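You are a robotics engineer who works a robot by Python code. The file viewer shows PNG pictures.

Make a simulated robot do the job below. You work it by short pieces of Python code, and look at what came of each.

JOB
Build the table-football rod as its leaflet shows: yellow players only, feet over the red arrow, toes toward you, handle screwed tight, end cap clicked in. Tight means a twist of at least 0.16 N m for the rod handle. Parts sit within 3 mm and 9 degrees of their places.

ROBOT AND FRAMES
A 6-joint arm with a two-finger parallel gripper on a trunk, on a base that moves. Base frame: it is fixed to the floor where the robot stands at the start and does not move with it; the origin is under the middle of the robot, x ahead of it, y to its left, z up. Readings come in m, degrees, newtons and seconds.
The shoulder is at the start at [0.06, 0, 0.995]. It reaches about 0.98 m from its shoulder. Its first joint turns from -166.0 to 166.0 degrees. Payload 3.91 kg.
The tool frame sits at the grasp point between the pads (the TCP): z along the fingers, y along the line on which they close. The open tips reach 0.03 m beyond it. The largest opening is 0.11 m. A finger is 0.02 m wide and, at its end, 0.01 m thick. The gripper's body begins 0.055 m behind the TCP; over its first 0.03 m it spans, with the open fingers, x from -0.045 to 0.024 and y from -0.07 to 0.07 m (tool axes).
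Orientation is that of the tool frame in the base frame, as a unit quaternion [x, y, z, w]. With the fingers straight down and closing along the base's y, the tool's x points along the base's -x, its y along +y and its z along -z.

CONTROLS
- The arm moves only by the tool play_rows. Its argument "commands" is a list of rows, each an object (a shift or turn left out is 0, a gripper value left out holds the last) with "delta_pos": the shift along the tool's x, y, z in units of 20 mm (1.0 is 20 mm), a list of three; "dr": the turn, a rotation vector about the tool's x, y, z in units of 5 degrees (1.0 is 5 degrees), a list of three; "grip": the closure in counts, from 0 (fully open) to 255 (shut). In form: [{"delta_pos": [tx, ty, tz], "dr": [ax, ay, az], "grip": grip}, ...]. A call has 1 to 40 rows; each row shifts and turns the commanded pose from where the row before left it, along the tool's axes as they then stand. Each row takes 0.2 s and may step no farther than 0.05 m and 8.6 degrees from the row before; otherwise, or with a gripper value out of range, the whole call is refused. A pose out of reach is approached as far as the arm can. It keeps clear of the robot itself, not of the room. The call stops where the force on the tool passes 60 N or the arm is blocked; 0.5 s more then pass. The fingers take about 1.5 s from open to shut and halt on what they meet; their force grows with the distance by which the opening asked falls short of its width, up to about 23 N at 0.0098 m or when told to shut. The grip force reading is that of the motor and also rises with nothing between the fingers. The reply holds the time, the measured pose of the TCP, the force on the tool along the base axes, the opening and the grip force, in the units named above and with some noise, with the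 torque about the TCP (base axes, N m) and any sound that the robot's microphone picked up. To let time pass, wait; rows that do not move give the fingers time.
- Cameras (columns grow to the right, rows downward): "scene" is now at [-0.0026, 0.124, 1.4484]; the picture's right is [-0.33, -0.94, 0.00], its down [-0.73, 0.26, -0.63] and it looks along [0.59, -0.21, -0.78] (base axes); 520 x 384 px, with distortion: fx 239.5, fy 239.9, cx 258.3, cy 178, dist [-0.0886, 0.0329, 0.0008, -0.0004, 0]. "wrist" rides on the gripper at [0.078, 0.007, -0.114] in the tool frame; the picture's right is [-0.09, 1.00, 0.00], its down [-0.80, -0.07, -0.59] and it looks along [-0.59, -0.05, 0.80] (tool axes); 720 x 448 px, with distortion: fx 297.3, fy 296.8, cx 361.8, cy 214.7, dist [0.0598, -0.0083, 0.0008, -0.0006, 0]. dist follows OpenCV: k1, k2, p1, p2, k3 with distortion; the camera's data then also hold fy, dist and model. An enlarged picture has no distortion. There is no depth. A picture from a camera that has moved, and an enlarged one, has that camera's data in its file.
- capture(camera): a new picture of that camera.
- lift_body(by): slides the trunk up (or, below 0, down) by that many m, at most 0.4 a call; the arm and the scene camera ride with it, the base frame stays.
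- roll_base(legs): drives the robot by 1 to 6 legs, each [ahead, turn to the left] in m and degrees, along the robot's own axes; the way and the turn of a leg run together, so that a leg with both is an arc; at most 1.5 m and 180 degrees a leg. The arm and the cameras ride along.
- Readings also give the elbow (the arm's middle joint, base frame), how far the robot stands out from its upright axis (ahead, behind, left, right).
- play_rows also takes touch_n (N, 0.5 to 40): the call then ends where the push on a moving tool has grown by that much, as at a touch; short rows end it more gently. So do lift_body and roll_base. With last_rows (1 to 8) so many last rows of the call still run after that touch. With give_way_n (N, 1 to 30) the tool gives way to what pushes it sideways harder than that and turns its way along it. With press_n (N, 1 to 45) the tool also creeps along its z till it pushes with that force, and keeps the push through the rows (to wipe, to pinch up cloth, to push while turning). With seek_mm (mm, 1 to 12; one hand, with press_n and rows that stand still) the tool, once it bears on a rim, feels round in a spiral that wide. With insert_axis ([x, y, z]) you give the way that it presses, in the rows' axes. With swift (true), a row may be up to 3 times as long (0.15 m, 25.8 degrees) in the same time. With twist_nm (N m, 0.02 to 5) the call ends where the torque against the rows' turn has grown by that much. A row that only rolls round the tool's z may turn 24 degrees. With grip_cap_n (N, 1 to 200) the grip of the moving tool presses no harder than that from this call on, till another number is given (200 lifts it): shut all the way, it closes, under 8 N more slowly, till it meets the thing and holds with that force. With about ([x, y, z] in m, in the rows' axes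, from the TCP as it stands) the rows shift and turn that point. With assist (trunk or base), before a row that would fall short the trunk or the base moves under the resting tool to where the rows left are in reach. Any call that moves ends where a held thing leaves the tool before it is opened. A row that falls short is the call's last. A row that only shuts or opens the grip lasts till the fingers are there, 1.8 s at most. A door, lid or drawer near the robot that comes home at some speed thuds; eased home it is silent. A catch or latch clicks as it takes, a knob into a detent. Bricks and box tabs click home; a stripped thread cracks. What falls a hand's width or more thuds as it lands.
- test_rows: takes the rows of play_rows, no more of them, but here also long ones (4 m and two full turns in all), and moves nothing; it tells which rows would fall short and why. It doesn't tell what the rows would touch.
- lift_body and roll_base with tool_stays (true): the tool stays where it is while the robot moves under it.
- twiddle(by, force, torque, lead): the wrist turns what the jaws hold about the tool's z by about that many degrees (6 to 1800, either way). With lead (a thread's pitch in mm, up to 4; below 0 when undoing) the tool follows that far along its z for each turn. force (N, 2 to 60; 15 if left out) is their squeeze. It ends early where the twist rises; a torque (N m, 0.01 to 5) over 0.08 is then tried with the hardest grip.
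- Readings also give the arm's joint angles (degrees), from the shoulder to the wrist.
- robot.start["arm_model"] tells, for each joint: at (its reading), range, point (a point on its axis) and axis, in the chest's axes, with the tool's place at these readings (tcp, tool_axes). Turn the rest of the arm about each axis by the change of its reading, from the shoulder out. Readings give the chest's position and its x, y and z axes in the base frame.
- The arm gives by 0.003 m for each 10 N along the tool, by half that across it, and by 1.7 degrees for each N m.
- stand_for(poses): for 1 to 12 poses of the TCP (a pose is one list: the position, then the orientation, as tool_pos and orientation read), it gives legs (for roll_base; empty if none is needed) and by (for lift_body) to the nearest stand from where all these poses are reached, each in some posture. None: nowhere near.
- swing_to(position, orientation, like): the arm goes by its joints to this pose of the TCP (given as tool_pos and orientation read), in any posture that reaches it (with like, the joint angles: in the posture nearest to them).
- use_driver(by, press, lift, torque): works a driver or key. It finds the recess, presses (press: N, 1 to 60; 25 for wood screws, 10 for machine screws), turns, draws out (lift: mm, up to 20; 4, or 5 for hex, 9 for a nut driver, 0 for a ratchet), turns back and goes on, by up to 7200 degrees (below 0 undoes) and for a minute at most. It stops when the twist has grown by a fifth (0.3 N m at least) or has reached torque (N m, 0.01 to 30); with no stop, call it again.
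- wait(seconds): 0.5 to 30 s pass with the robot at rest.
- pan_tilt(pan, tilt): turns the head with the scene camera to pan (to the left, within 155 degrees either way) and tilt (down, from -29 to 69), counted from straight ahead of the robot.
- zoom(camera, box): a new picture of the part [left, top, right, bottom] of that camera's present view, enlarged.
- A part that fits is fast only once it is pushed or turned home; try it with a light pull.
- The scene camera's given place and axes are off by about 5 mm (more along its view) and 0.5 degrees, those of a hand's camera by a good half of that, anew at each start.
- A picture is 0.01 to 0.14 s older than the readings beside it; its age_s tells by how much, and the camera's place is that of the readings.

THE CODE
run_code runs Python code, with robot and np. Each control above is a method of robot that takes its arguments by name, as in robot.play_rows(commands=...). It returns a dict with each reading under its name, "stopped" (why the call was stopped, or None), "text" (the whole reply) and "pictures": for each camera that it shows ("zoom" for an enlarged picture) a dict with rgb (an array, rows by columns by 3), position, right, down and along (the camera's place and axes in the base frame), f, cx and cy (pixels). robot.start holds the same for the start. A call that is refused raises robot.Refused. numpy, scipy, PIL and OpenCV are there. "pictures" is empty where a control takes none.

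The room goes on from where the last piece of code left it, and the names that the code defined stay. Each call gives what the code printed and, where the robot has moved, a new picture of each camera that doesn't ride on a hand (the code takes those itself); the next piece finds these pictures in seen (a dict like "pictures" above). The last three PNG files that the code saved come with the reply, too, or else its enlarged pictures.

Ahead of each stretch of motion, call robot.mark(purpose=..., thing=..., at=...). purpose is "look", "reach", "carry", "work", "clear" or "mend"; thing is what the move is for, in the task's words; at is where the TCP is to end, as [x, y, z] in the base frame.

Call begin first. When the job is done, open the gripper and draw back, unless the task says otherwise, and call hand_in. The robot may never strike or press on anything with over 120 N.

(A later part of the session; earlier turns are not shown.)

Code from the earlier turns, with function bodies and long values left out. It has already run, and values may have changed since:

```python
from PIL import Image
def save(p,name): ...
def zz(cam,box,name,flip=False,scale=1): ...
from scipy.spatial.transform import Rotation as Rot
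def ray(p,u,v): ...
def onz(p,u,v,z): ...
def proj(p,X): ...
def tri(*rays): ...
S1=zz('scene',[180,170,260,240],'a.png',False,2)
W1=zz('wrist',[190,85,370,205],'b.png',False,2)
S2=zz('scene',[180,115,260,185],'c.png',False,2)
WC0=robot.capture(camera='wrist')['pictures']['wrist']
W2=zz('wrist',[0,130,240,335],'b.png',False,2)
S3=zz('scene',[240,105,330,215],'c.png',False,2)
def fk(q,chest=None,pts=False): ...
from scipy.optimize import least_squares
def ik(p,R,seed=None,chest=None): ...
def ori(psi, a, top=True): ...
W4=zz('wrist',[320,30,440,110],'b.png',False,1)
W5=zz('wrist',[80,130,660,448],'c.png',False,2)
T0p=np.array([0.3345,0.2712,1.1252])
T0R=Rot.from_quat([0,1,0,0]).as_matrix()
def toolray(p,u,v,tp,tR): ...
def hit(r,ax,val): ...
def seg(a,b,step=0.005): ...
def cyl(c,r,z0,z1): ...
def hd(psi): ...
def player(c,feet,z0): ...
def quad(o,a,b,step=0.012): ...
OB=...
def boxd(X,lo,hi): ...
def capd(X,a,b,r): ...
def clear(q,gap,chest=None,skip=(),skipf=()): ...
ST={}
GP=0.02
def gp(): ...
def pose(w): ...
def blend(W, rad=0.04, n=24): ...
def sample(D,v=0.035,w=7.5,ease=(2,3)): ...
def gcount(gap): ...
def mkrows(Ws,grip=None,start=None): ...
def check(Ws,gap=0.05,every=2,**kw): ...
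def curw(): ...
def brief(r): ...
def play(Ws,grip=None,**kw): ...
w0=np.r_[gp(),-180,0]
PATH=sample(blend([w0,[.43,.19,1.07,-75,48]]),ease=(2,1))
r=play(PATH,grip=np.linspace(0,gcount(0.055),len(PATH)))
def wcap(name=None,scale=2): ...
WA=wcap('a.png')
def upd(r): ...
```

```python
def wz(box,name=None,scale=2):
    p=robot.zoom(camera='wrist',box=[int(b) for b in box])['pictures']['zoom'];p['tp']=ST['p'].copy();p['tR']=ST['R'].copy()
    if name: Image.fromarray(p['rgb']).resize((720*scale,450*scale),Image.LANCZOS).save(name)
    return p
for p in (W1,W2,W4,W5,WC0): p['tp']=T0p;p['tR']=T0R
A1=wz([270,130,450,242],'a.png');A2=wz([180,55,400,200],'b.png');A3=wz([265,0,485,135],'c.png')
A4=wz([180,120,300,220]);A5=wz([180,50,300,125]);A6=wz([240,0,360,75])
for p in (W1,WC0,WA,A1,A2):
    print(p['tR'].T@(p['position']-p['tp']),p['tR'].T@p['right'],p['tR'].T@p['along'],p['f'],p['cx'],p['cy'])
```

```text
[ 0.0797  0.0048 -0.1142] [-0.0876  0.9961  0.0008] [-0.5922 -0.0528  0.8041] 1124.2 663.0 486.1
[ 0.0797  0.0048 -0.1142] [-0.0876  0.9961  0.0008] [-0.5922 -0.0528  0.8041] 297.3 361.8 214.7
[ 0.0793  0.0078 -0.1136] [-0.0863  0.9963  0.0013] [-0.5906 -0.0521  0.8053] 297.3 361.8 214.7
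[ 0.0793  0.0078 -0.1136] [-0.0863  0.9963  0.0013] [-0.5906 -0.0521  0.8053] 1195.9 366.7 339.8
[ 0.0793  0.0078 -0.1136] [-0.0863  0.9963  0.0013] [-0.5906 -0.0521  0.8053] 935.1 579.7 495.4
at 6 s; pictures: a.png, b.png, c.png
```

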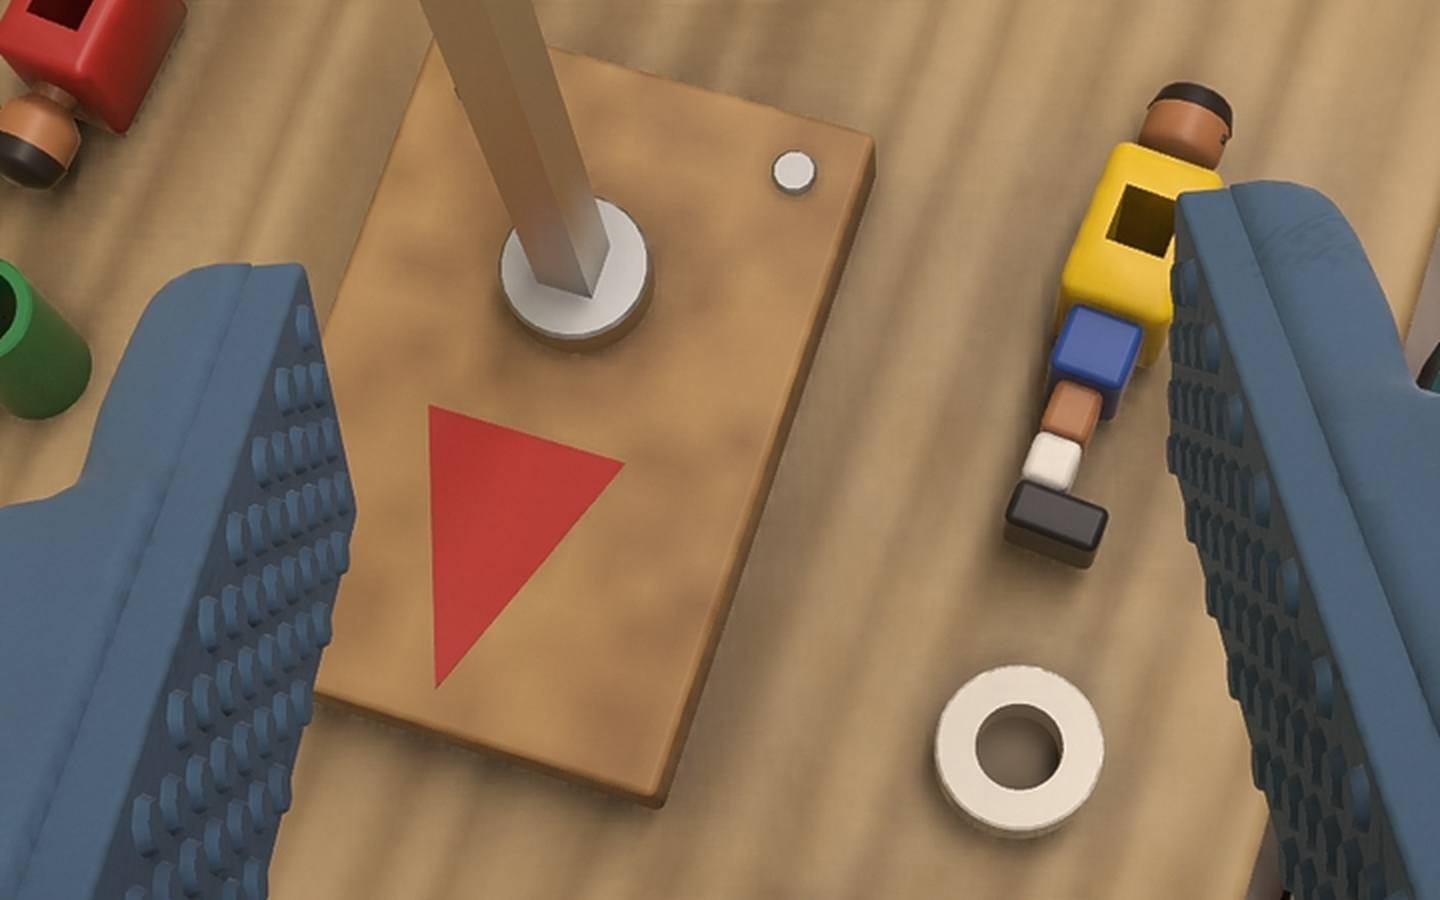

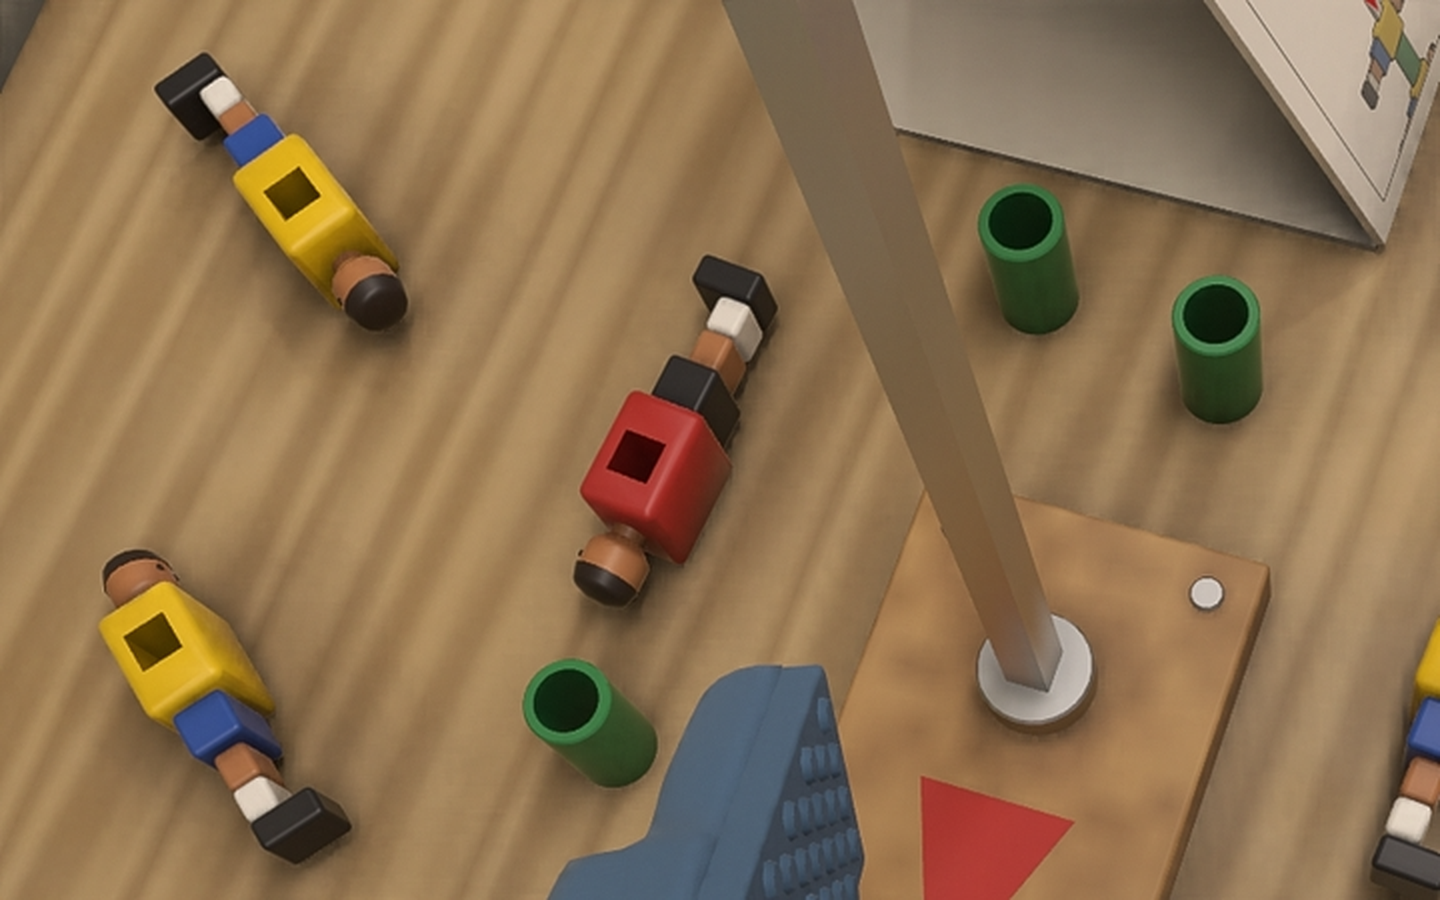

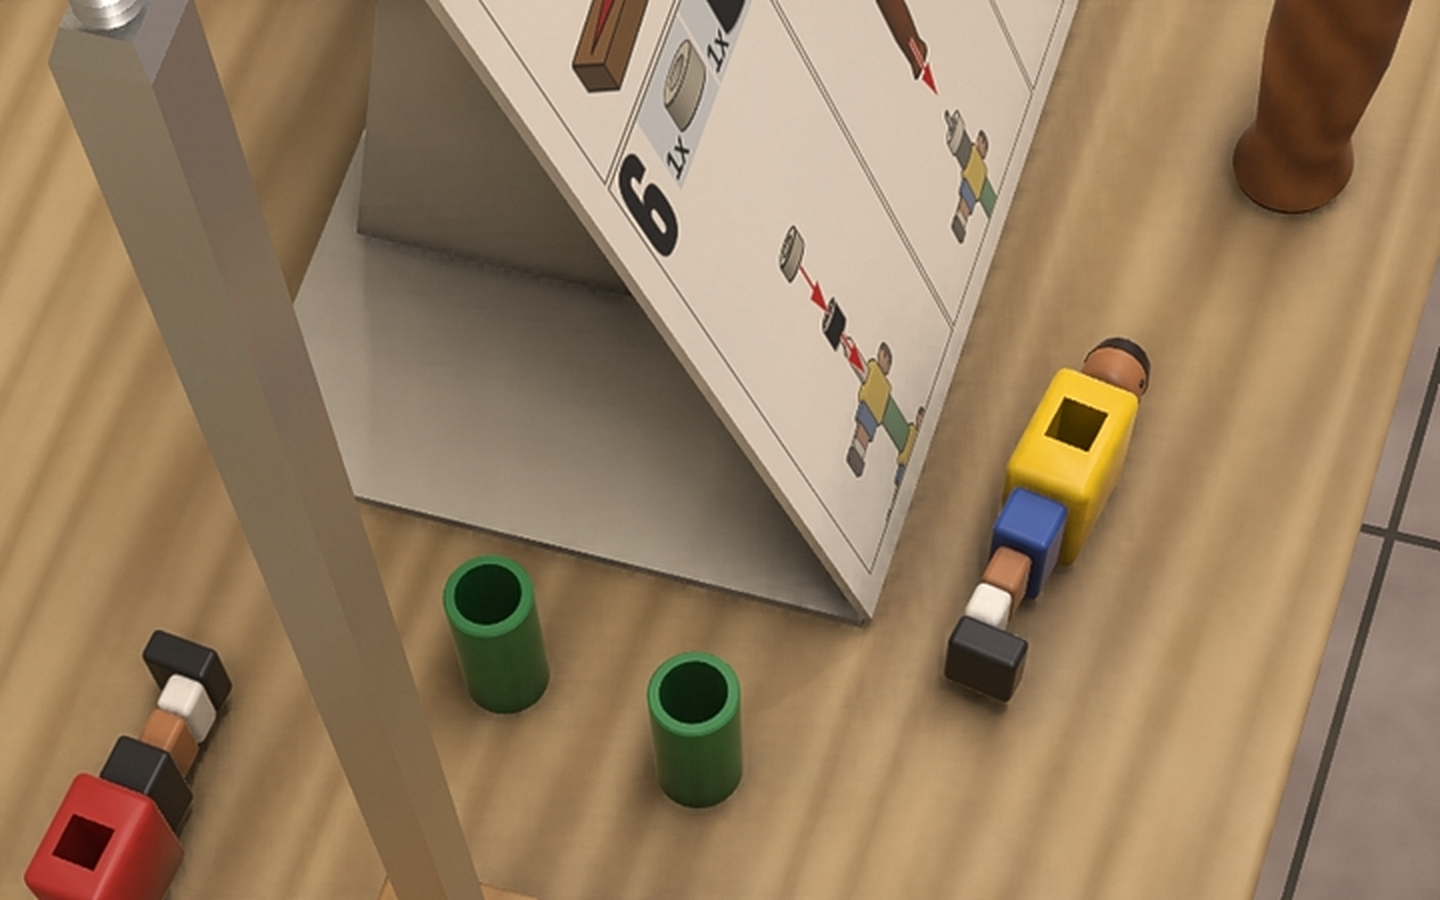

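```python
c=robot.capture(camera='wrist');print(c.keys(),c['pictures']['wrist']['position'],c['pictures']['wrist']['along'])
print('cmd',pose(PATH[-1])[0],'fk',fk(ST['q'],ST['ch'])[0],'meas',ST['p'],r['orientation'],Rot.from_matrix(pose(PATH[-1])[1]).as_quat())
for i in range(3):
    r2=robot.wait(seconds=0.5);c=robot.capture(camera='wrist')['pictures']['wrist']
    print(r2['tool_pos'],r2['orientation'],r2['joint angles'],r2['chest position'],r2['robot x, y, heading'],r2['contact_force'],c['position'],c['along'])
```

```text
dict_keys(['stopped', 'text', 'taken', 'pictures']) [0.4095 0.2337 1.2165] [ 0.1059 -0.1808 -0.9778]
cmd [0.4262 0.2044 1.0834] fk [0.4244 0.2053 1.0826] meas [0.4256 0.2057 1.0815] [0.724, -0.557, 0.323, 0.246] [ 0.7248 -0.5561  0.3227  0.2476]
[0.4255, 0.2057, 1.0816] [0.724, -0.558, 0.323, 0.246] [-47.3, 22.5, 0.0, 111.7, -39.7, 79.4, -37.8] [-0.0008, -0.0001, 1.0955] [0.0021, -0.0007, 0.1] [-0.3, 0.1, 0.0] [0.4095 0.2336 1.2166] [ 0.1057 -0.1804 -0.9779]
[0.4255, 0.2056, 1.0816] [0.724, -0.558, 0.323, 0.246] [-47.3, 22.5, 0.0, 111.7, -39.7, 79.4, -37.8] [-0.0008, -0.0001, 1.0955] [0.0021, -0.0007, 0.1] [-0.2, 0.1, 0.1] [0.4095 0.2336 1.2166] [ 0.1056 -0.1804 -0.9779]
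[0.4255, 0.2056, 1.0816] [0.724, -0.558, 0.323, 0.246] [-47.3, 22.5, 0.0, 111.7, -39.7, 79.4, -37.8] [-0.0008, -0.0001, 1.0955] [0.0021, -0.0007, 0.1] [1.1, -0.4, 0.8] [0.4095 0.2336 1.2166] [ 0.1055 -0.1805 -0.9779]
at 7 s; pictures: scene
```

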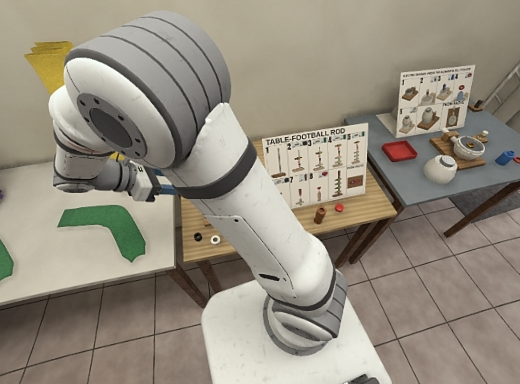

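```python
upd(r2)
for n,a,b in [('tip',(963,690),(436,689)),('arrN',(725,607),(625,463)),('arrF',(748,761),(429,405)),('screw',(421,550),(794,171)),('white',(817,211),(1019,747))]:
    print(n,tri(ray(W1,a[0]/2,a[1]/2),ray(A1,b[0]/2,b[1]/2)))
print(onz(W1,1097/2,343/2,0.733))
PATH=sample(blend([curw(),[.441,.205,.82,8,48],[.441,.205,.785,8,48]],.03),ease=(1,3))
check(PATH,.055,3);print(robot.test_rows(commands=mkrows(PATH))['text'])
```

```text
tip (array([0.5172, 0.1625, 0.7563]), [0.0008787453005988199, 0.0008787453005987968])
arrN (array([0.4899, 0.1102, 0.7566]), [0.0008519749276696284, 0.0008519749276696934])
arrF (array([0.5314, 0.106 , 0.7582]), [0.000850826657320204, 0.0008508266573202077])
screw (array([0.4686, 0.0435, 0.758 ]), [0.0007648521376121862, 0.0007648521376122097])
white (array([0.4021, 0.1504, 0.7471]), [0.0008942026847412421, 0.0008942026847411837])
[0.4422 0.2057 0.733 ]
0 [  0.43    0.192   1.057 -71.436  47.903] [-48.  23.   0. 114. -42.  76. -38.]  [(0.12, 'rod', 'finger'), (0.263, 'white_table', 'finger')]
3 [  0.433   0.196   0.991 -49.237  47.93 ] [-51.  25.   0. 126. -59.  59. -35.]  [(0.126, 'rod', 'finger'), (0.195, 'white_table', 'finger')]
6 [  0.436   0.199   0.925 -27.037  47.957] [-50.  30.   0. 136. -89.  46. -19.]  [(0.113, 'rod', 'finger'), (0.129, 'white_table', 'finger')]
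9 [ 0.439  0.203  0.858 -4.838 47.984] [ -46.   40.    0.  143. -131.   50.    3.]  [(0.069, 'white_table', 'finger'), (0.105, 'rod', 'finger')]
12 [ 0.441  0.205  0.794  8.    48.   ] [ -40.   52.    0.  142. -153.   61.    9.]  [(0.036, 'white_table', 'body'), (0.048, 'b1', 'finger')]
13 [ 0.441  0.205  0.785  8.    48.   ] [ -40.   54.    0.  142. -153.   61.    9.]  [(0.034, 'white_table', 'body'), (0.04, 'b1', 'finger')]
every row is in reach
at 7 s; pictures: scene
```

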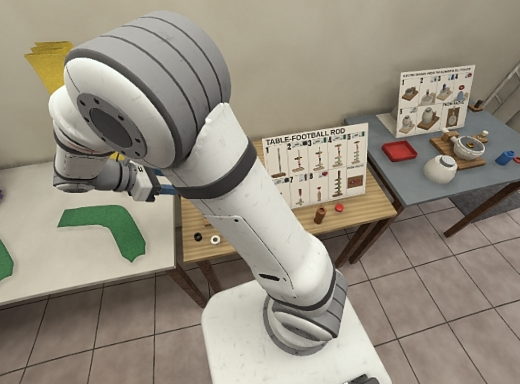

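```python
OBS=[] # (name, picture, u, v, kind)
def add(p,kind,d,s=2):
    for n,uv in d.items(): OBS.append((n,p,(uv[0]+.5)/s-.5,(uv[1]+.5)/s-.5,kind))
add(S1,'s',{'tip':(306,315),'arrN':(487,337),'arrF':(471,230),'screw':(708,328),'wh':(424,622),'b1':(210,578),'gN':(906,210),'p1':(765,500),'gM':(903,65),'b2':(186,42),'fl':(581,248)})
add(S2,'s',{'p3':(330,390),'p4':(679,303),'red':(603,559),'gF':(401,604)})
add(S3,'s',{'p2':(542,672),'leafBL':(420,658),'lc':(436,643),'mid':(411,405)})
add(W1,'w',{'tip':(963,690),'arrN':(725,607),'arrF':(748,761),'screw':(421,550),'wh':(817,211),'b1':(1097,343),'gN':(120,646),'p1':(307,260)})
add(W2,'w',{'red':(1178,446),'gF':(1328,439),'leafBL':(800,71),'lc':(767,85),'mid':(668,379)})
add(W5,'w',{'p2':(92,89),'b2':(627,345)})
add(A1,'w',{'tip':(436,689),'arrN':(625,463),'arrF':(429,405),'screw':(794,171),'wh':(1019,747),'fl':(574,266)})
add(A2,'w',{'p4':(292,193),'p3':(153,641),'red':(636,456),'gF':(567,700),'gM':(1021,221),'gN':(1215,314)})
add(A3,'w',{'p2':(1076,424),'leafBL':(868,621),'lc':(869,573),'mid':(607,183)})
def corr(p,e):
    C=np.c_[p['right'],p['down'],p['along']];U,_,Vt=np.linalg.svd(C);C=U@Vt
    q=dict(p);q['position']=np.array(p['position'])+C@e[:3];C2=C@Rot.from_rotvec(e[3:6]).as_matrix()
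    q['right'],q['down'],q['along']=C2.T;return q
CT=np.array([0.078,0.007,-0.114])
_r=np.array([-0.087,0.9962,0.001]);_a=np.array([-0.5914,-0.0525,0.8047]);_a/=np.linalg.norm(_a);_r-=_a*(_r@_a);_r/=np.linalg.norm(_r)
CR=np.c_[_r,np.cross(_a,_r),_a]
def intool(p):
    q=dict(p);q['position']=CT;q['right'],q['down'],q['along']=CR.T;return q
FOBS=[(W5,428,184,-1,.1099),(W5,984,139,1,.1099),(A1,301,264,-1,.0552),(A1,1178,194,1,.0552)]
EW=np.zeros(6);ES=np.zeros(6);PTS={}
def ba(verbose=True):
    global EW,ES,PTS,FT,DV
    names=sorted({o[0] for o in OBS if sum(x[0]==o[0] for x in OBS)>1})
    obs=[o for o in OBS if o[0] in names]
    X0=np.array([tri(*[ray(o[1],o[2],o[3]) for o in obs if o[0]==n])[0] for n in names])
    keys=sorted({tuple(np.round(o[1]['position'],3)) for o in obs})
    vi=[keys.index(tuple(np.round(o[1]['position'],3))) for o in obs];nv=len(keys)
    def f(x,show=False):
        ew,es,ft=x[:6],x[6:12],x[12:15];dv=x[15:15+6*nv].reshape(-1,6);X=x[15+6*nv:].reshape(-1,3);res=[];cache={}
        for o,k in zip(obs,vi):
            if id(o[1]) not in cache: cache[id(o[1])]=corr(o[1],(ew if o[4]=='w' else es)+dv[k])
            e=(proj(cache[id(o[1])],X[names.index(o[0])])-[o[2],o[3]]);res+=list(e/0.7)
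            if show and np.abs(e).max()>1.5: print('  resid',o[0],o[4],k,e)
        for p,u,v,s,g in FOBS:
            e=proj(corr(intool(p),ew),[0.009+ft[0],s*(g/2+ft[1]),0.03+ft[2]])-[u/2,v/2];res+=list(e/1.5)
            if show:print('  finger',e)
        res+=list(ew[:3]/.003)+list(ew[3:]/.006)+list(es[:3]/.007)+list(es[3:]/.01)+list(ft/[.0015,.001,.001])+list((dv/([.0003]*3+[.0005]*3)).ravel())
        for grp in (['tip','arrN','arrF'],['p1','p2','p3','p4','red'],['gN','gM','gF'],['b1','b2']):
            z=np.array([X[names.index(n),2] for n in grp if n in names]);res+=list((z-z.mean())/.0002)
        return np.array(res)
    s=least_squares(f,np.r_[np.zeros(15+6*nv),X0.ravel()],x_scale=0.001,loss='soft_l1',max_nfev=40)
    f(s.x,verbose);EW,ES,FT=s.x[:6],s.x[6:12],s.x[12:15];DV=s.x[15:15+6*nv].reshape(-1,6)
    sd=np.sqrt(np.diag(np.linalg.inv(s.jac.T@s.jac)))
    PTS=dict(zip(names,s.x[15+6*nv:].reshape(-1,3)))
    print('cost',s.cost,'EW',EW,'sd',sd[:6],'ES',ES,'FT',FT);print(DV)
    for n,d in zip(names,sd[15+6*nv:].reshape(-1,3)): print(n,PTS[n],d)
ba()
```

```text
finger [ 0.1888 -0.2006]
  finger [-0.2567 -0.2082]
  finger [0.1156 0.3398]
  finger [ 0.0033 -0.2101]
cost 8.737526202661034 EW [-0.0004 -0.0001  0.0013  0.0027 -0.0035  0.0007] sd [0.0003 0.0013 0.0018 0.0023 0.0017 0.0031] ES [ 0.0029 -0.0052 -0.0005 -0.0006 -0.0015  0.0029] FT [ 0.0003  0.001  -0.0002]
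[[ 0. -0. -0. -0. -0.  0.]
 [-0. -0.  0.  0. -0. -0.]
 [-0.  0. -0. -0. -0.  0.]]
arrF [0.5382 0.0994 0.7422] [0.0019 0.0019 0.0046]
arrN [0.4948 0.1043 0.7421] [0.0015 0.0019 0.0046]
b1 [0.4382 0.2046 0.7395] [0.0015 0.0011 0.0049]
b2 [0.6553 0.1767 0.7395] [0.0034 0.0015 0.005 ]
fl [0.5128 0.067  0.7501] [0.0017 0.0022 0.0046]
gF [0.6315 0.1009 0.7596] [0.0028 0.002  0.0046]
gM [ 0.5427 -0.0557  0.7596] [0.0021 0.0034 0.0046]
gN [ 0.4842 -0.0367  0.7596] [0.0016 0.0031 0.0046]
lc [ 0.4482 -0.0946  0.7336] [0.0014 0.0038 0.0049]
leafBL [ 0.4466 -0.0851  0.7259] [0.0014 0.0037 0.005 ]
mid [ 0.5125 -0.1014  0.8485] [0.0018 0.0037 0.0038]
p1 [0.3994 0.0383 0.7534] [0.001  0.0025 0.0047]
p2 [ 0.4011 -0.1324  0.7534] [0.0012 0.0041 0.0047]
p3 [0.7538 0.1031 0.7534] [0.0042 0.0021 0.0047]
p4 [ 0.7556 -0.0356  0.7534] [0.0042 0.0034 0.0047]
red [0.6342 0.0273 0.7534] [0.0029 0.0027 0.0047]
screw [0.4729 0.0356 0.7433] [0.0014 0.0025 0.0047]
tip [0.5228 0.1582 0.7422] [0.0018 0.0014 0.0046]
wh [0.4044 0.1463 0.7345] [0.0009 0.0015 0.0046]
at 7 s; pictures: none, as the robot has not moved
```

```python
PATH=sample(blend([curw(),[.438,.2046,.82,8,48],[.438,.2046,.78,8,48]],.03),ease=(1,3))
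r=play(PATH)
WB=wcap('a.png',1)
def wzat(X,name=None,h=45,ref=None,scale=2):
    ref=wcap() if ref is None else ref
    u,v=proj(corr(ref,EW),X);w=h*1.6
    u=np.clip(u,w,720-w);v=np.clip(v,h,448-h)
    return wz([u-w,v-h,u+w,v+h],name,scale)
B1=wz([290,140,500,270],'b.png');B2=wz([340,0,640,190],'c.png')
```

```text
t 10.4 w [ 0.4381  0.2039  0.7833  8.2211 47.7758] ytilt 0.13 F [-0.3, 0.4, 0.6] M [0.01, -0.01, 0.02] gap 0.0552 0.0 stop None q [ -40.2   54.     0.   142.4 -153.6   62.3    9.7] ch 1.0955
  > joints allow a turn about the tool's z of: [160.0, -180.0]
at 10 s; pictures: scene, a.png, b.png, c.png
```

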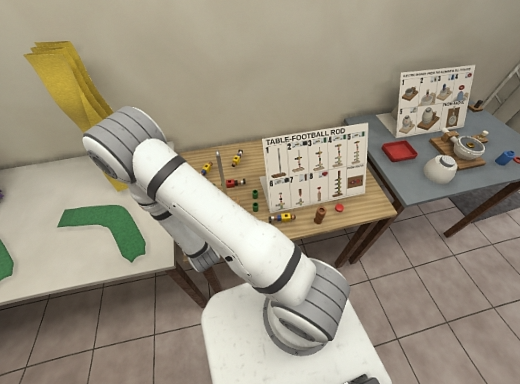

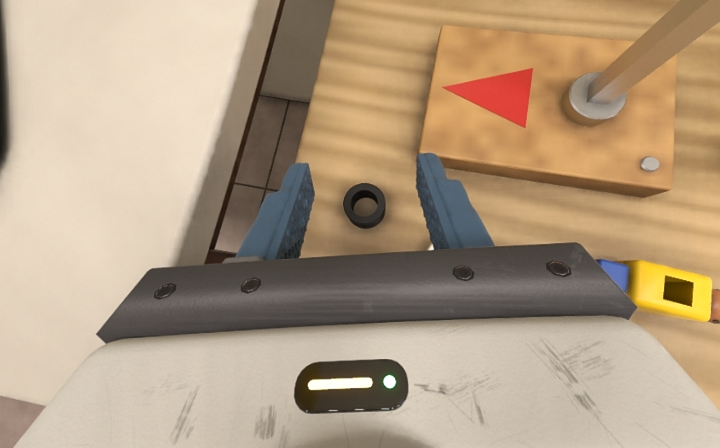

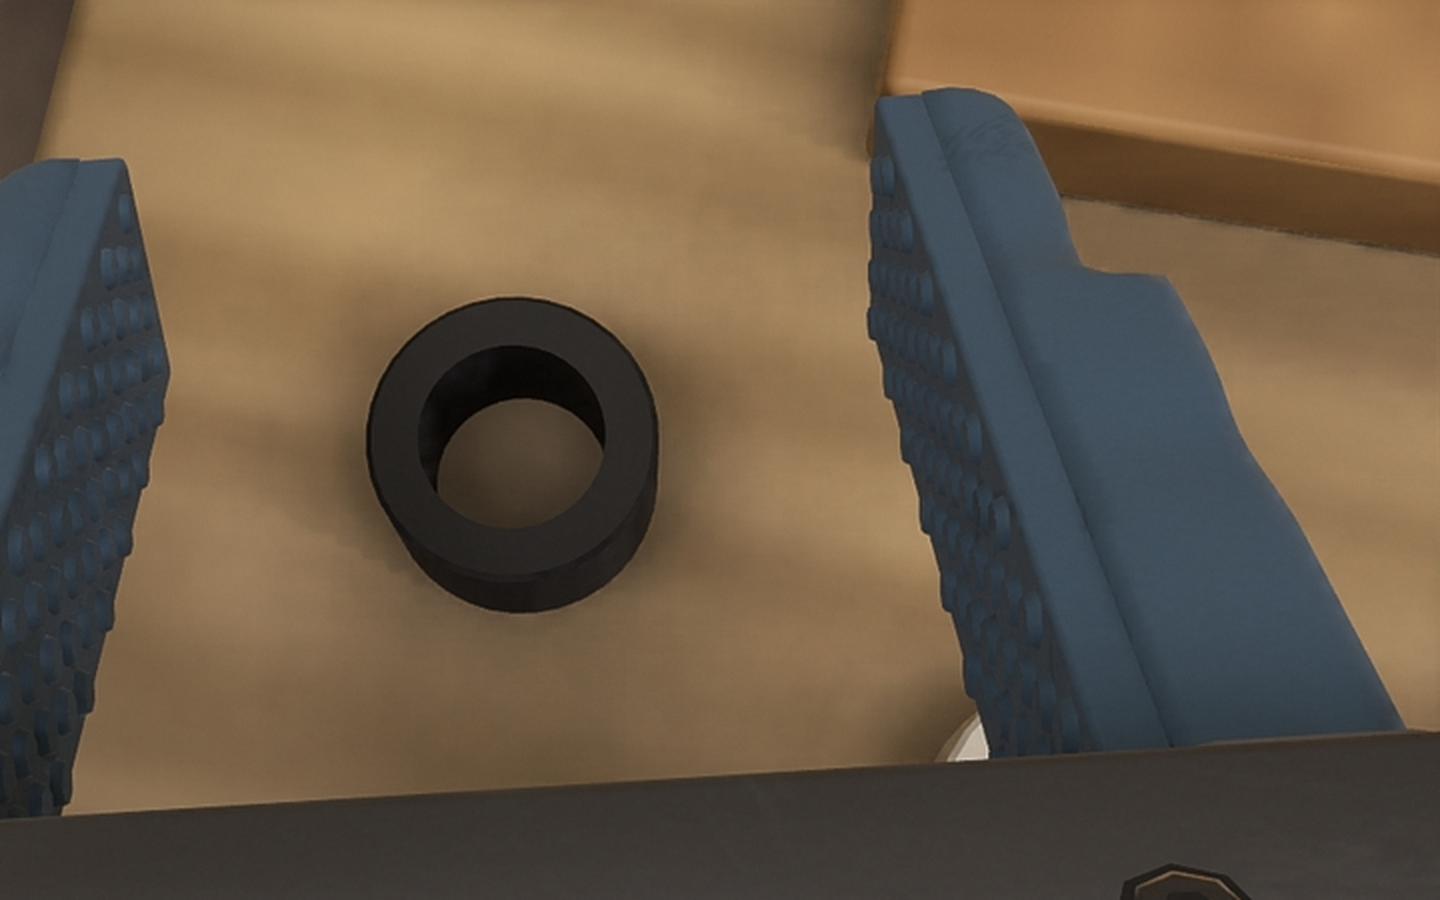

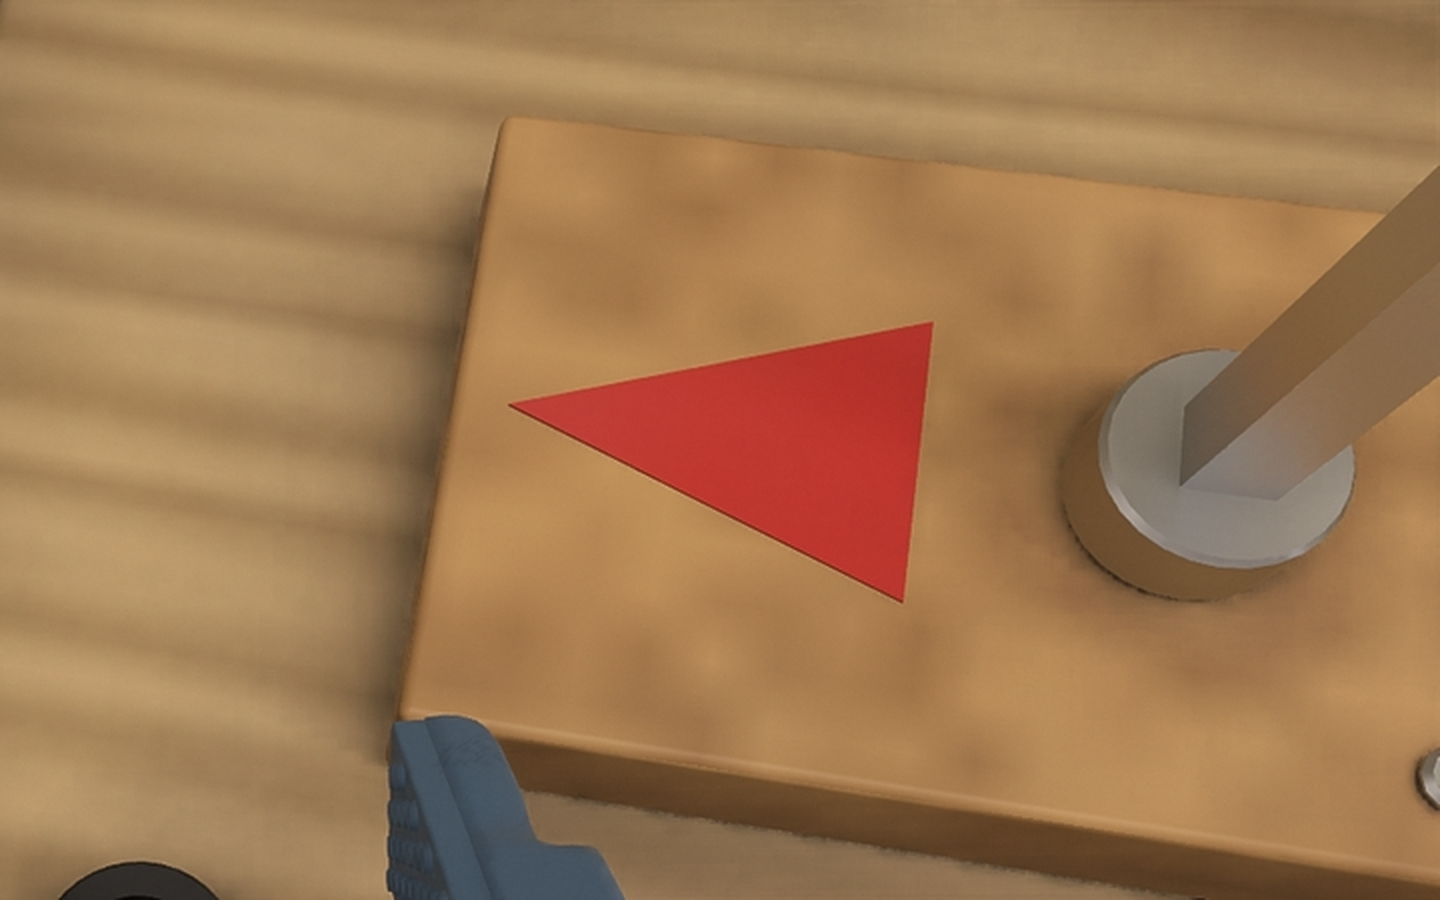

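```python
B3=wz([480,140,720,320],'a.png')
SB1=zz('scene',[195,140,265,215],'b.png',False,2)
add(B1,'w',{'b1':(511,437)})
add(B2,'w',{'tip':(509,404),'arrN':(904,601),'arrF':(934,322),'fl':(1230,453),'rNL':(1180,485),'rFL':(1186,406),'rNR':(1277,499)})
add(A1,'w',{'rNL':(592,297),'rFL':(539,282),'rNR':(610,244)})
add(S1,'s',{'rNL':(565,262),'rNR':(600,256)})
add(W1,'w',{'rNL':(608,683),'rFL':(613,725)})
ba()
print(WB['tR'].T@(WB['position']-WB['tp']))
```

```text
finger [ 0.0281 -0.1766]
  finger [ 0.0205 -0.2528]
  finger [0.2575 0.338 ]
  finger [ 0.005  -0.2527]
cost 14.941523107741174 EW [-0.0003  0.0003  0.0021  0.0038 -0.0043  0.0006] sd [0.0003 0.0008 0.0011 0.0019 0.0011 0.0028] ES [ 0.0034 -0.0059 -0.001  -0.0015 -0.0014  0.0034] FT [-0.0001  0.0009 -0.0002]
[[ 0.     -0.     -0.     -0.     -0.      0.    ]
 [-0.     -0.      0.     -0.     -0.      0.    ]
 [-0.      0.0001  0.     -0.     -0.     -0.0001]
 [-0.     -0.     -0.      0.0001 -0.      0.0001]]
arrF [0.5385 0.0989 0.7414] [0.0008 0.0006 0.0016]
arrN [0.4951 0.1039 0.7414] [0.0006 0.0005 0.0016]
b1 [0.4383 0.2045 0.7394] [0.0007 0.0003 0.0016]
b2 [0.6552 0.1763 0.7394] [0.0015 0.0008 0.0017]
fl [0.5129 0.0668 0.7508] [0.0007 0.0007 0.0017]
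gF [0.6322 0.1004 0.7584] [0.0012 0.0008 0.0019]
gM [ 0.5433 -0.0565  0.7584] [0.001  0.0012 0.0019]
gN [ 0.4847 -0.0374  0.7584] [0.0008 0.001  0.0019]
lc [ 0.4487 -0.0955  0.7322] [0.0008 0.0014 0.0023]
leafBL [ 0.4471 -0.0859  0.7245] [0.0008 0.0014 0.0023]
mid [ 0.513  -0.1022  0.8474] [0.001  0.0015 0.0019]
p1 [0.3997 0.0377 0.7522] [0.0006 0.0008 0.0019]
p2 [ 0.4015 -0.1333  0.7522] [0.0008 0.0014 0.0019]
p3 [0.7548 0.1026 0.7522] [0.0017 0.0011 0.0019]
p4 [ 0.7567 -0.0364  0.7522] [0.0016 0.0015 0.0019]
rFL [0.5195 0.0718 0.7509] [0.0008 0.0007 0.0017]
rNL [0.5079 0.0733 0.7511] [0.0007 0.0007 0.0017]
rNR [0.5065 0.0614 0.7509] [0.0007 0.0008 0.0017]
red [0.6349 0.0266 0.7522] [0.0012 0.001  0.0019]
screw [0.4733 0.0351 0.7422] [0.0007 0.0008 0.0019]
tip [0.5232 0.1578 0.7414] [0.0008 0.0004 0.0016]
wh [0.4048 0.1459 0.7335] [0.0006 0.0005 0.0018]
[ 0.0782  0.009  -0.1148]
at 10 s; pictures: a.png, b.png
```

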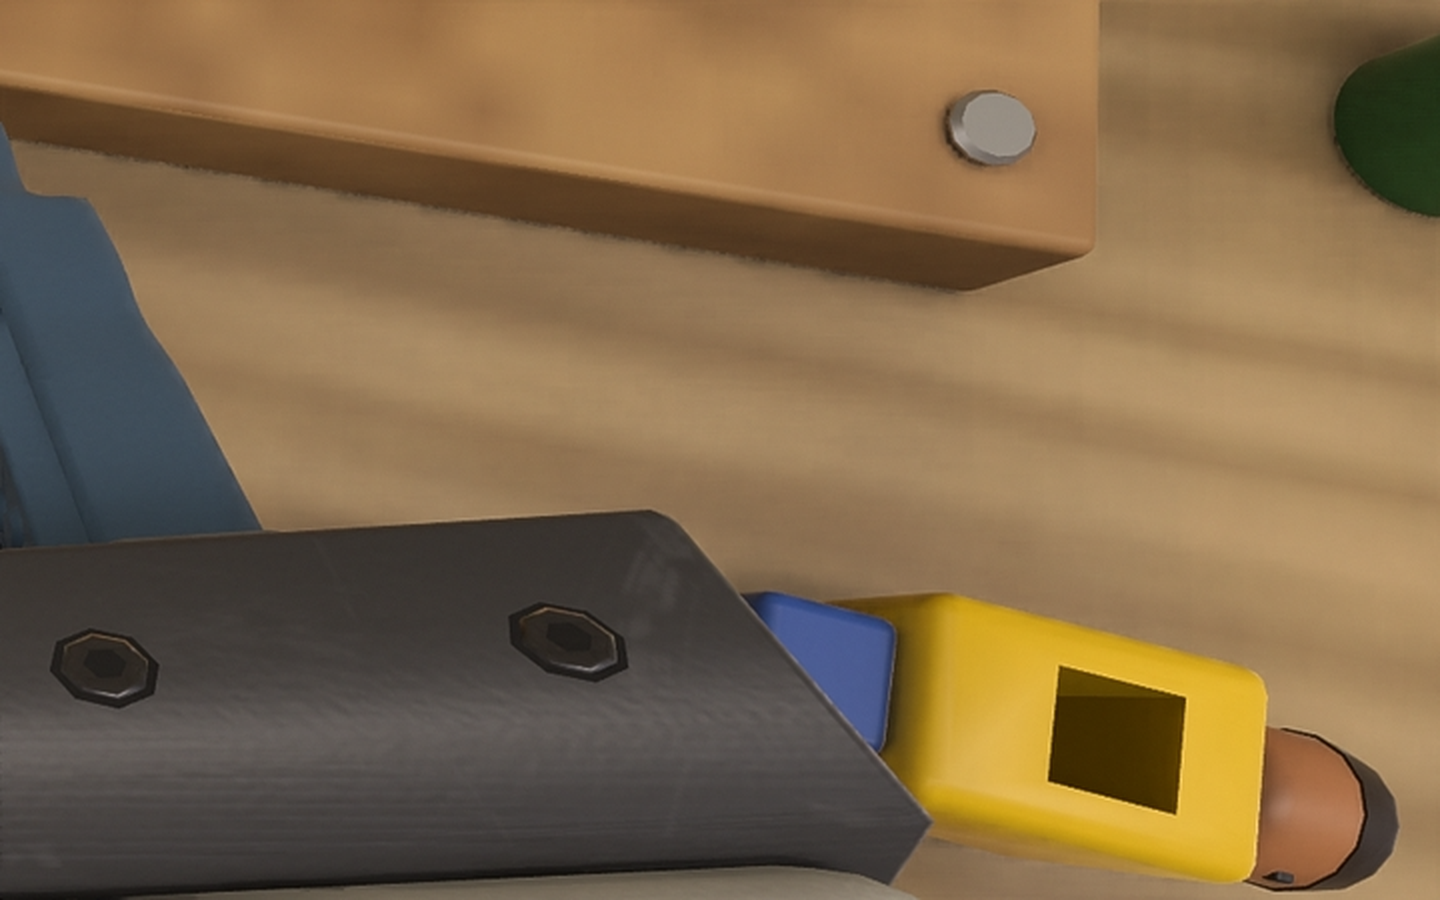

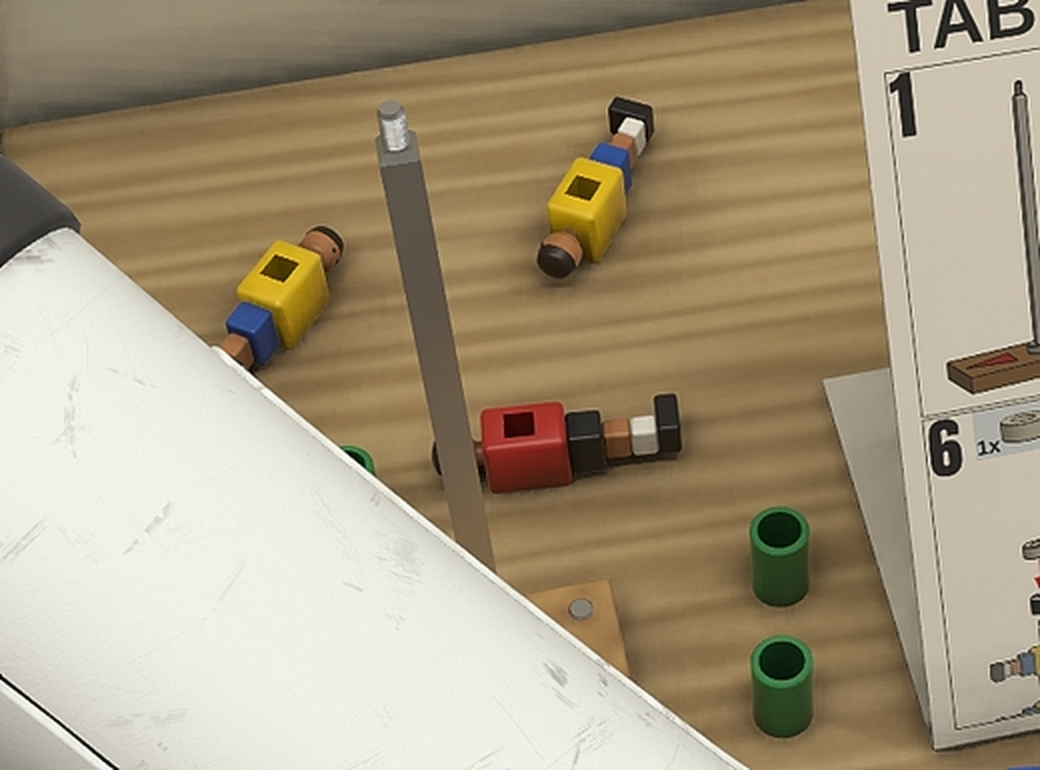

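```python
add(B3,'w',{'screw':(994,127),'p1':(1117,739)})
add(SB1,'s',{'rtop':(390,107),'cNL':(381,166),'p3':(279,268),'p4':(582,188),'red':(519,425),'gM':(779,528),'gN':(781,659),'screw':(581,608)})
add(S2,'s',{'rtop':(434,93),'cNL':(423,167)})
add(A3,'w',{'cNL':(152,87)})
ba()
def oz(p,u,v,z,s=2,kind='w'): return onz(corr(p,EW if kind=='w' else ES),(u+.5)/s-.5,(v+.5)/s-.5,z)
zb=PTS['b1'][2]
print('bumper OD',np.linalg.norm(oz(B1,367,437,zb)-oz(B1,658,437,zb)),'ID',np.linalg.norm(oz(B1,417,437,zb)-oz(B1,606,437,zb)))
for z in (.718,.72,.722,.724): print(z,np.linalg.norm((oz(B1,524,612,z)-PTS['b1'])[:2]),np.linalg.norm((oz(B1,524,397,z)-PTS['b1'])[:2]))
H=np.array([oz(B3,*uv,PTS['p1'][2]) for uv in [(1059,666),(1186,697),(1176,814),(1048,781)]])
for i in range(4):
    d=H[(i+1)%4]-H[i];print(np.linalg.norm(d),np.degrees(np.arctan2(d[1],d[0])))
d=PTS['tip']-PTS['fl'];print('yaw',np.degrees(np.arctan2(d[1],d[0])))
d=PTS['arrF']-PTS['arrN'];print('yaw',np.degrees(np.arctan2(d[1],d[0])))
def truetool(p):
    C=np.c_[p['right'],p['down'],p['along']];U,_,Vt=np.linalg.svd(C);R=U@Vt@CR.T
    return np.array(p['position'])-R@CT,R
for p in (W1,WA,WB): print(truetool(p)[0]-p['tp'])
```

```text
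resid screw s 1 [15.1384 76.444 ]
  finger [ 0.093  -0.2885]
  finger [-0.0211 -0.1439]
  finger [0.3214 0.1589]
  finger [ 0.1244 -0.1018]
cost 146.1641960034919 EW [-0.0003  0.0003  0.0019  0.0039 -0.0039 -0.0001] sd [0.0003 0.0006 0.0011 0.0015 0.001  0.0026] ES [ 0.0041 -0.0056 -0.0008 -0.0011 -0.0025  0.0028] FT [-0.0001  0.0009 -0.0003]
[[ 0.     -0.0001  0.0001  0.0001 -0.0001  0.0001]
 [-0.      0.0001 -0.0001 -0.0002  0.0001 -0.0001]
 [-0.0001 -0.      0.      0.     -0.0001  0.    ]
 [-0.0001  0.      0.      0.     -0.     -0.0001]
 [-0.     -0.     -0.      0.     -0.      0.0001]]
arrF [0.5382 0.0992 0.7421] [0.0007 0.0005 0.0014]
arrN [0.4949 0.1041 0.742 ] [0.0006 0.0005 0.0014]
b1 [0.4382 0.2045 0.7396] [0.0006 0.0003 0.0016]
b2 [0.6552 0.1766 0.7396] [0.0014 0.0008 0.0016]
cNL [0.5075 0.0735 1.045 ] [0.0007 0.001  0.0014]
fl [0.5127 0.067  0.7514] [0.0007 0.0006 0.0015]
gF [0.6317 0.1007 0.7592] [0.0009 0.0007 0.0015]
gM [ 0.5431 -0.0562  0.7592] [0.0009 0.0009 0.0015]
gN [ 0.4845 -0.037   0.7591] [0.0007 0.0008 0.0015]
lc [ 0.4486 -0.0952  0.733 ] [0.0008 0.0012 0.002 ]
leafBL [ 0.447  -0.0856  0.7252] [0.0008 0.0012 0.002 ]
mid [ 0.513  -0.1019  0.8479] [0.0009 0.0012 0.0016]
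p1 [0.3995 0.0379 0.7532] [0.0005 0.0006 0.0014]
p2 [ 0.4014 -0.1328  0.7531] [0.0008 0.001  0.0014]
p3 [0.7539 0.1031 0.7531] [0.0011 0.0009 0.0014]
p4 [ 0.7559 -0.0357  0.7531] [0.0012 0.0011 0.0014]
rFL [0.5193 0.072  0.7515] [0.0007 0.0007 0.0016]
rNL [0.5077 0.0735 0.7516] [0.0007 0.0006 0.0015]
rNR [0.5063 0.0617 0.7515] [0.0007 0.0007 0.0015]
red [0.6343 0.0271 0.7531] [0.0008 0.0008 0.0014]
rtop [0.5141 0.067  1.0605] [0.004  0.0011 0.0035]
screw [0.4731 0.0354 0.7428] [0.0006 0.0007 0.0015]
tip [0.5229 0.158  0.742 ] [0.0007 0.0004 0.0014]
wh [0.4046 0.146  0.734 ] [0.0005 0.0005 0.0016]
bumper OD 0.027819791192211507 ID 0.018069505814647596
0.718 0.013431507907191897 0.00974781262761558
0.72 0.013747913178494922 0.00921543216308394
0.722 0.01406512822772639 0.008684651602435763
0.724 0.014383099476740484 0.008155783318171603
0.01266189422596778 -100.15451951465336
0.01259100401160741 169.1878114959505
0.012603182283677246 79.52967486208573
0.01252100081711771 -10.546313578859737
yaw 83.59710937881519
yaw -6.456500646705159
[-0.0016 -0.0022  0.0003]
[-0.0005 -0.0015  0.0008]
[ 0.0001 -0.0019  0.0008]
at 10 s; pictures: none, as the robot has not moved
```

```python
OBS[:]=[o for o in OBS if not(o[0]=='screw' and o[1] is SB1)]
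import io,contextlib
def qba():
    with contextlib.redirect_stdout(io.StringIO()): ba(False)
qba();print(PTS['fl'],PTS['rtop'],PTS['b1'])
TZ=0.7214
for k in OB:
    if k!='wall': OB[k]=OB[k]+[-0.001,-0.002,0.006]
def sync():
    p=wcap();ST['cam']=p;ST['p'],ST['R']=truetool(p);return p
def play(Ws,grip=None,**kw):
    r=upd(robot.play_rows(commands=mkrows(Ws,grip),**kw));sync();brief(r);return r
def grip(g,n=1,**kw):
    r=upd(robot.play_rows(commands=[{'grip':int(g)}]+[{}]*(n-1),**kw));sync();brief(r);return r
sync();print(curw())
PATH=sample(blend([curw(),[*PTS['b1'][:2],0.7385,8,48]]),v=0.005,ease=(0,1))
r=play(PATH,grip=gcount(0.044),touch_n=6)
B4=wz([290,140,450,240],'a.png')
```

```text
[0.5127 0.067  0.7513] [0.5151 0.0669 1.0596] [0.4382 0.2045 0.7396]
[ 0.4382  0.202   0.7841  8.1141 47.8934]
t 12.9 w [ 0.437   0.2054  0.7365  8.1018 47.7987] ytilt 0.05 F [-1.2, 0.1, -0.4] M [0.02, 0.0, -0.02] gap 0.0442 0.0 stop None q [ -40.7   62.3    0.   137.9 -154.    65.6   11.7] ch 1.0955
  > joints allow a turn about the tool's z of: [160.0, -180.0]
at 13 s; pictures: scene, a.png
```

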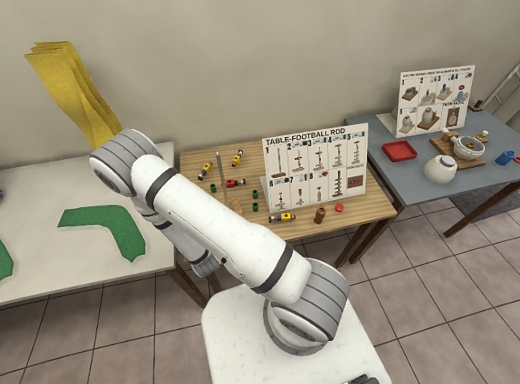

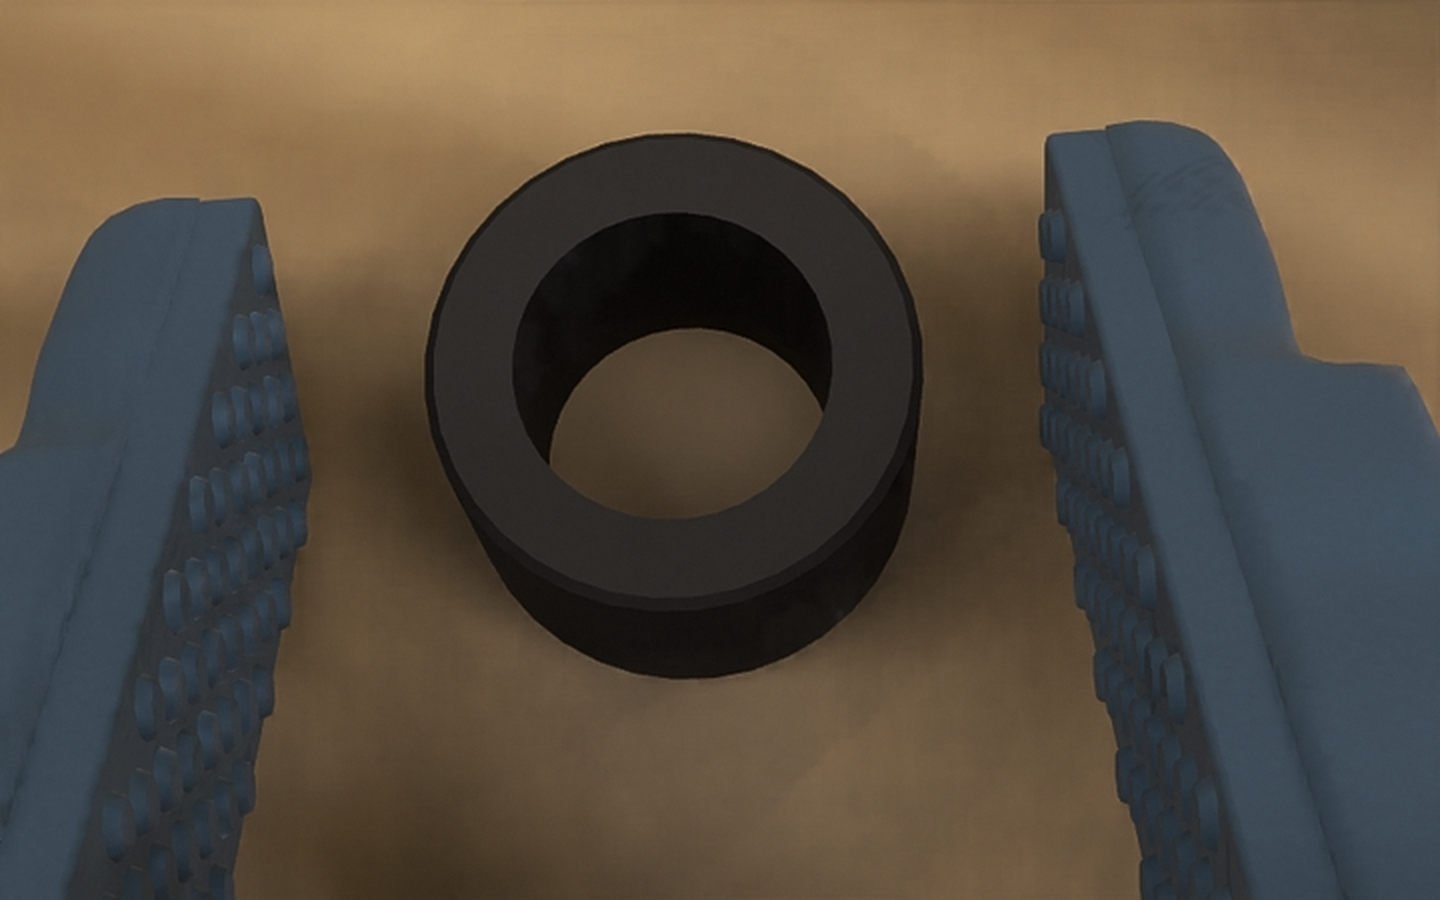

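```python
add(B4,'w',{'b1':(673,368)})
r=grip(255)
B5=wz([290,140,450,240],'a.png')
qba();print(PTS['b1'],PTS['fl'],EW)
ROD=np.array([0.5127,0.067]);PSI=-96.45
OB.pop('b1')
w=curw()
PATH=sample(blend([w,[w[0],w[1],.80,8,48],[.47,.14,1.10,-75,48],[*ROD+[.0035,.03],1.095,PSI,48]],[.03,.05]))
check(PATH,.028,3)
```

```text
t 13.8 w [ 0.4372  0.2052  0.7364  8.0896 47.7706] ytilt 0.06 F [0.2, -0.1, -0.2] M [0.01, -0.01, 0.01] gap 0.0264 23.2 stop None q [ -40.7   62.3    0.   137.9 -154.    65.6   11.7] ch 1.0955
  > mean force: [0.15, -0.5, 0.18]
  > joints allow a turn about the tool's z of: [160.0, -180.0]
[0.438  0.2046 0.7398] [0.5126 0.067  0.7515] [-0.0004 -0.      0.0016  0.0033 -0.0038 -0.0002]
0 [ 0.437  0.205  0.747  8.074 47.81 ] [ -41.   60.    0.  139. -154.   65.   11.]  [(0.013, 'table', 'finger'), (0.025, 'wh', 'finger')]
3 [ 0.441  0.198  0.832 -0.979 48.   ] [ -43.   44.    0.  143. -140.   54.    7.]  [(0.054, 'white_table', 'body'), (0.09, 'stand', 'finger')]
6 [  0.449   0.181   0.909 -22.195  48.   ] [ -46.   31.    0.  139. -103.   45.  -13.]  [(0.096, 'rod', 'finger'), (0.126, 'white_table', 'body')]
9 [  0.458   0.165   0.986 -43.41   48.   ] [-45.  23.   0. 130. -69.  53. -35.]  [(0.085, 'rod', 'finger'), (0.201, 'white_table', 'finger')]
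12 [  0.466   0.148   1.062 -64.626  48.   ] [-42.  20.   0. 118. -50.  69. -44.]  [(0.071, 'rod', 'finger'), (0.277, 'leaflet', 'finger')]
15 [  0.493   0.118   1.097 -85.842  48.   ] [-34.  24.   0. 105. -40.  83. -43.]  [(0.046, 'rod', 'finger'), (0.247, 'leaflet', 'finger')]
18 [  0.516   0.097   1.095 -96.45   48.   ] [-29.  28.   0.  98. -37.  88. -41.]  [(0.03, 'rod', 'finger'), (0.218, 'leaflet', 'finger')]
at 14 s; pictures: scene, a.png
```

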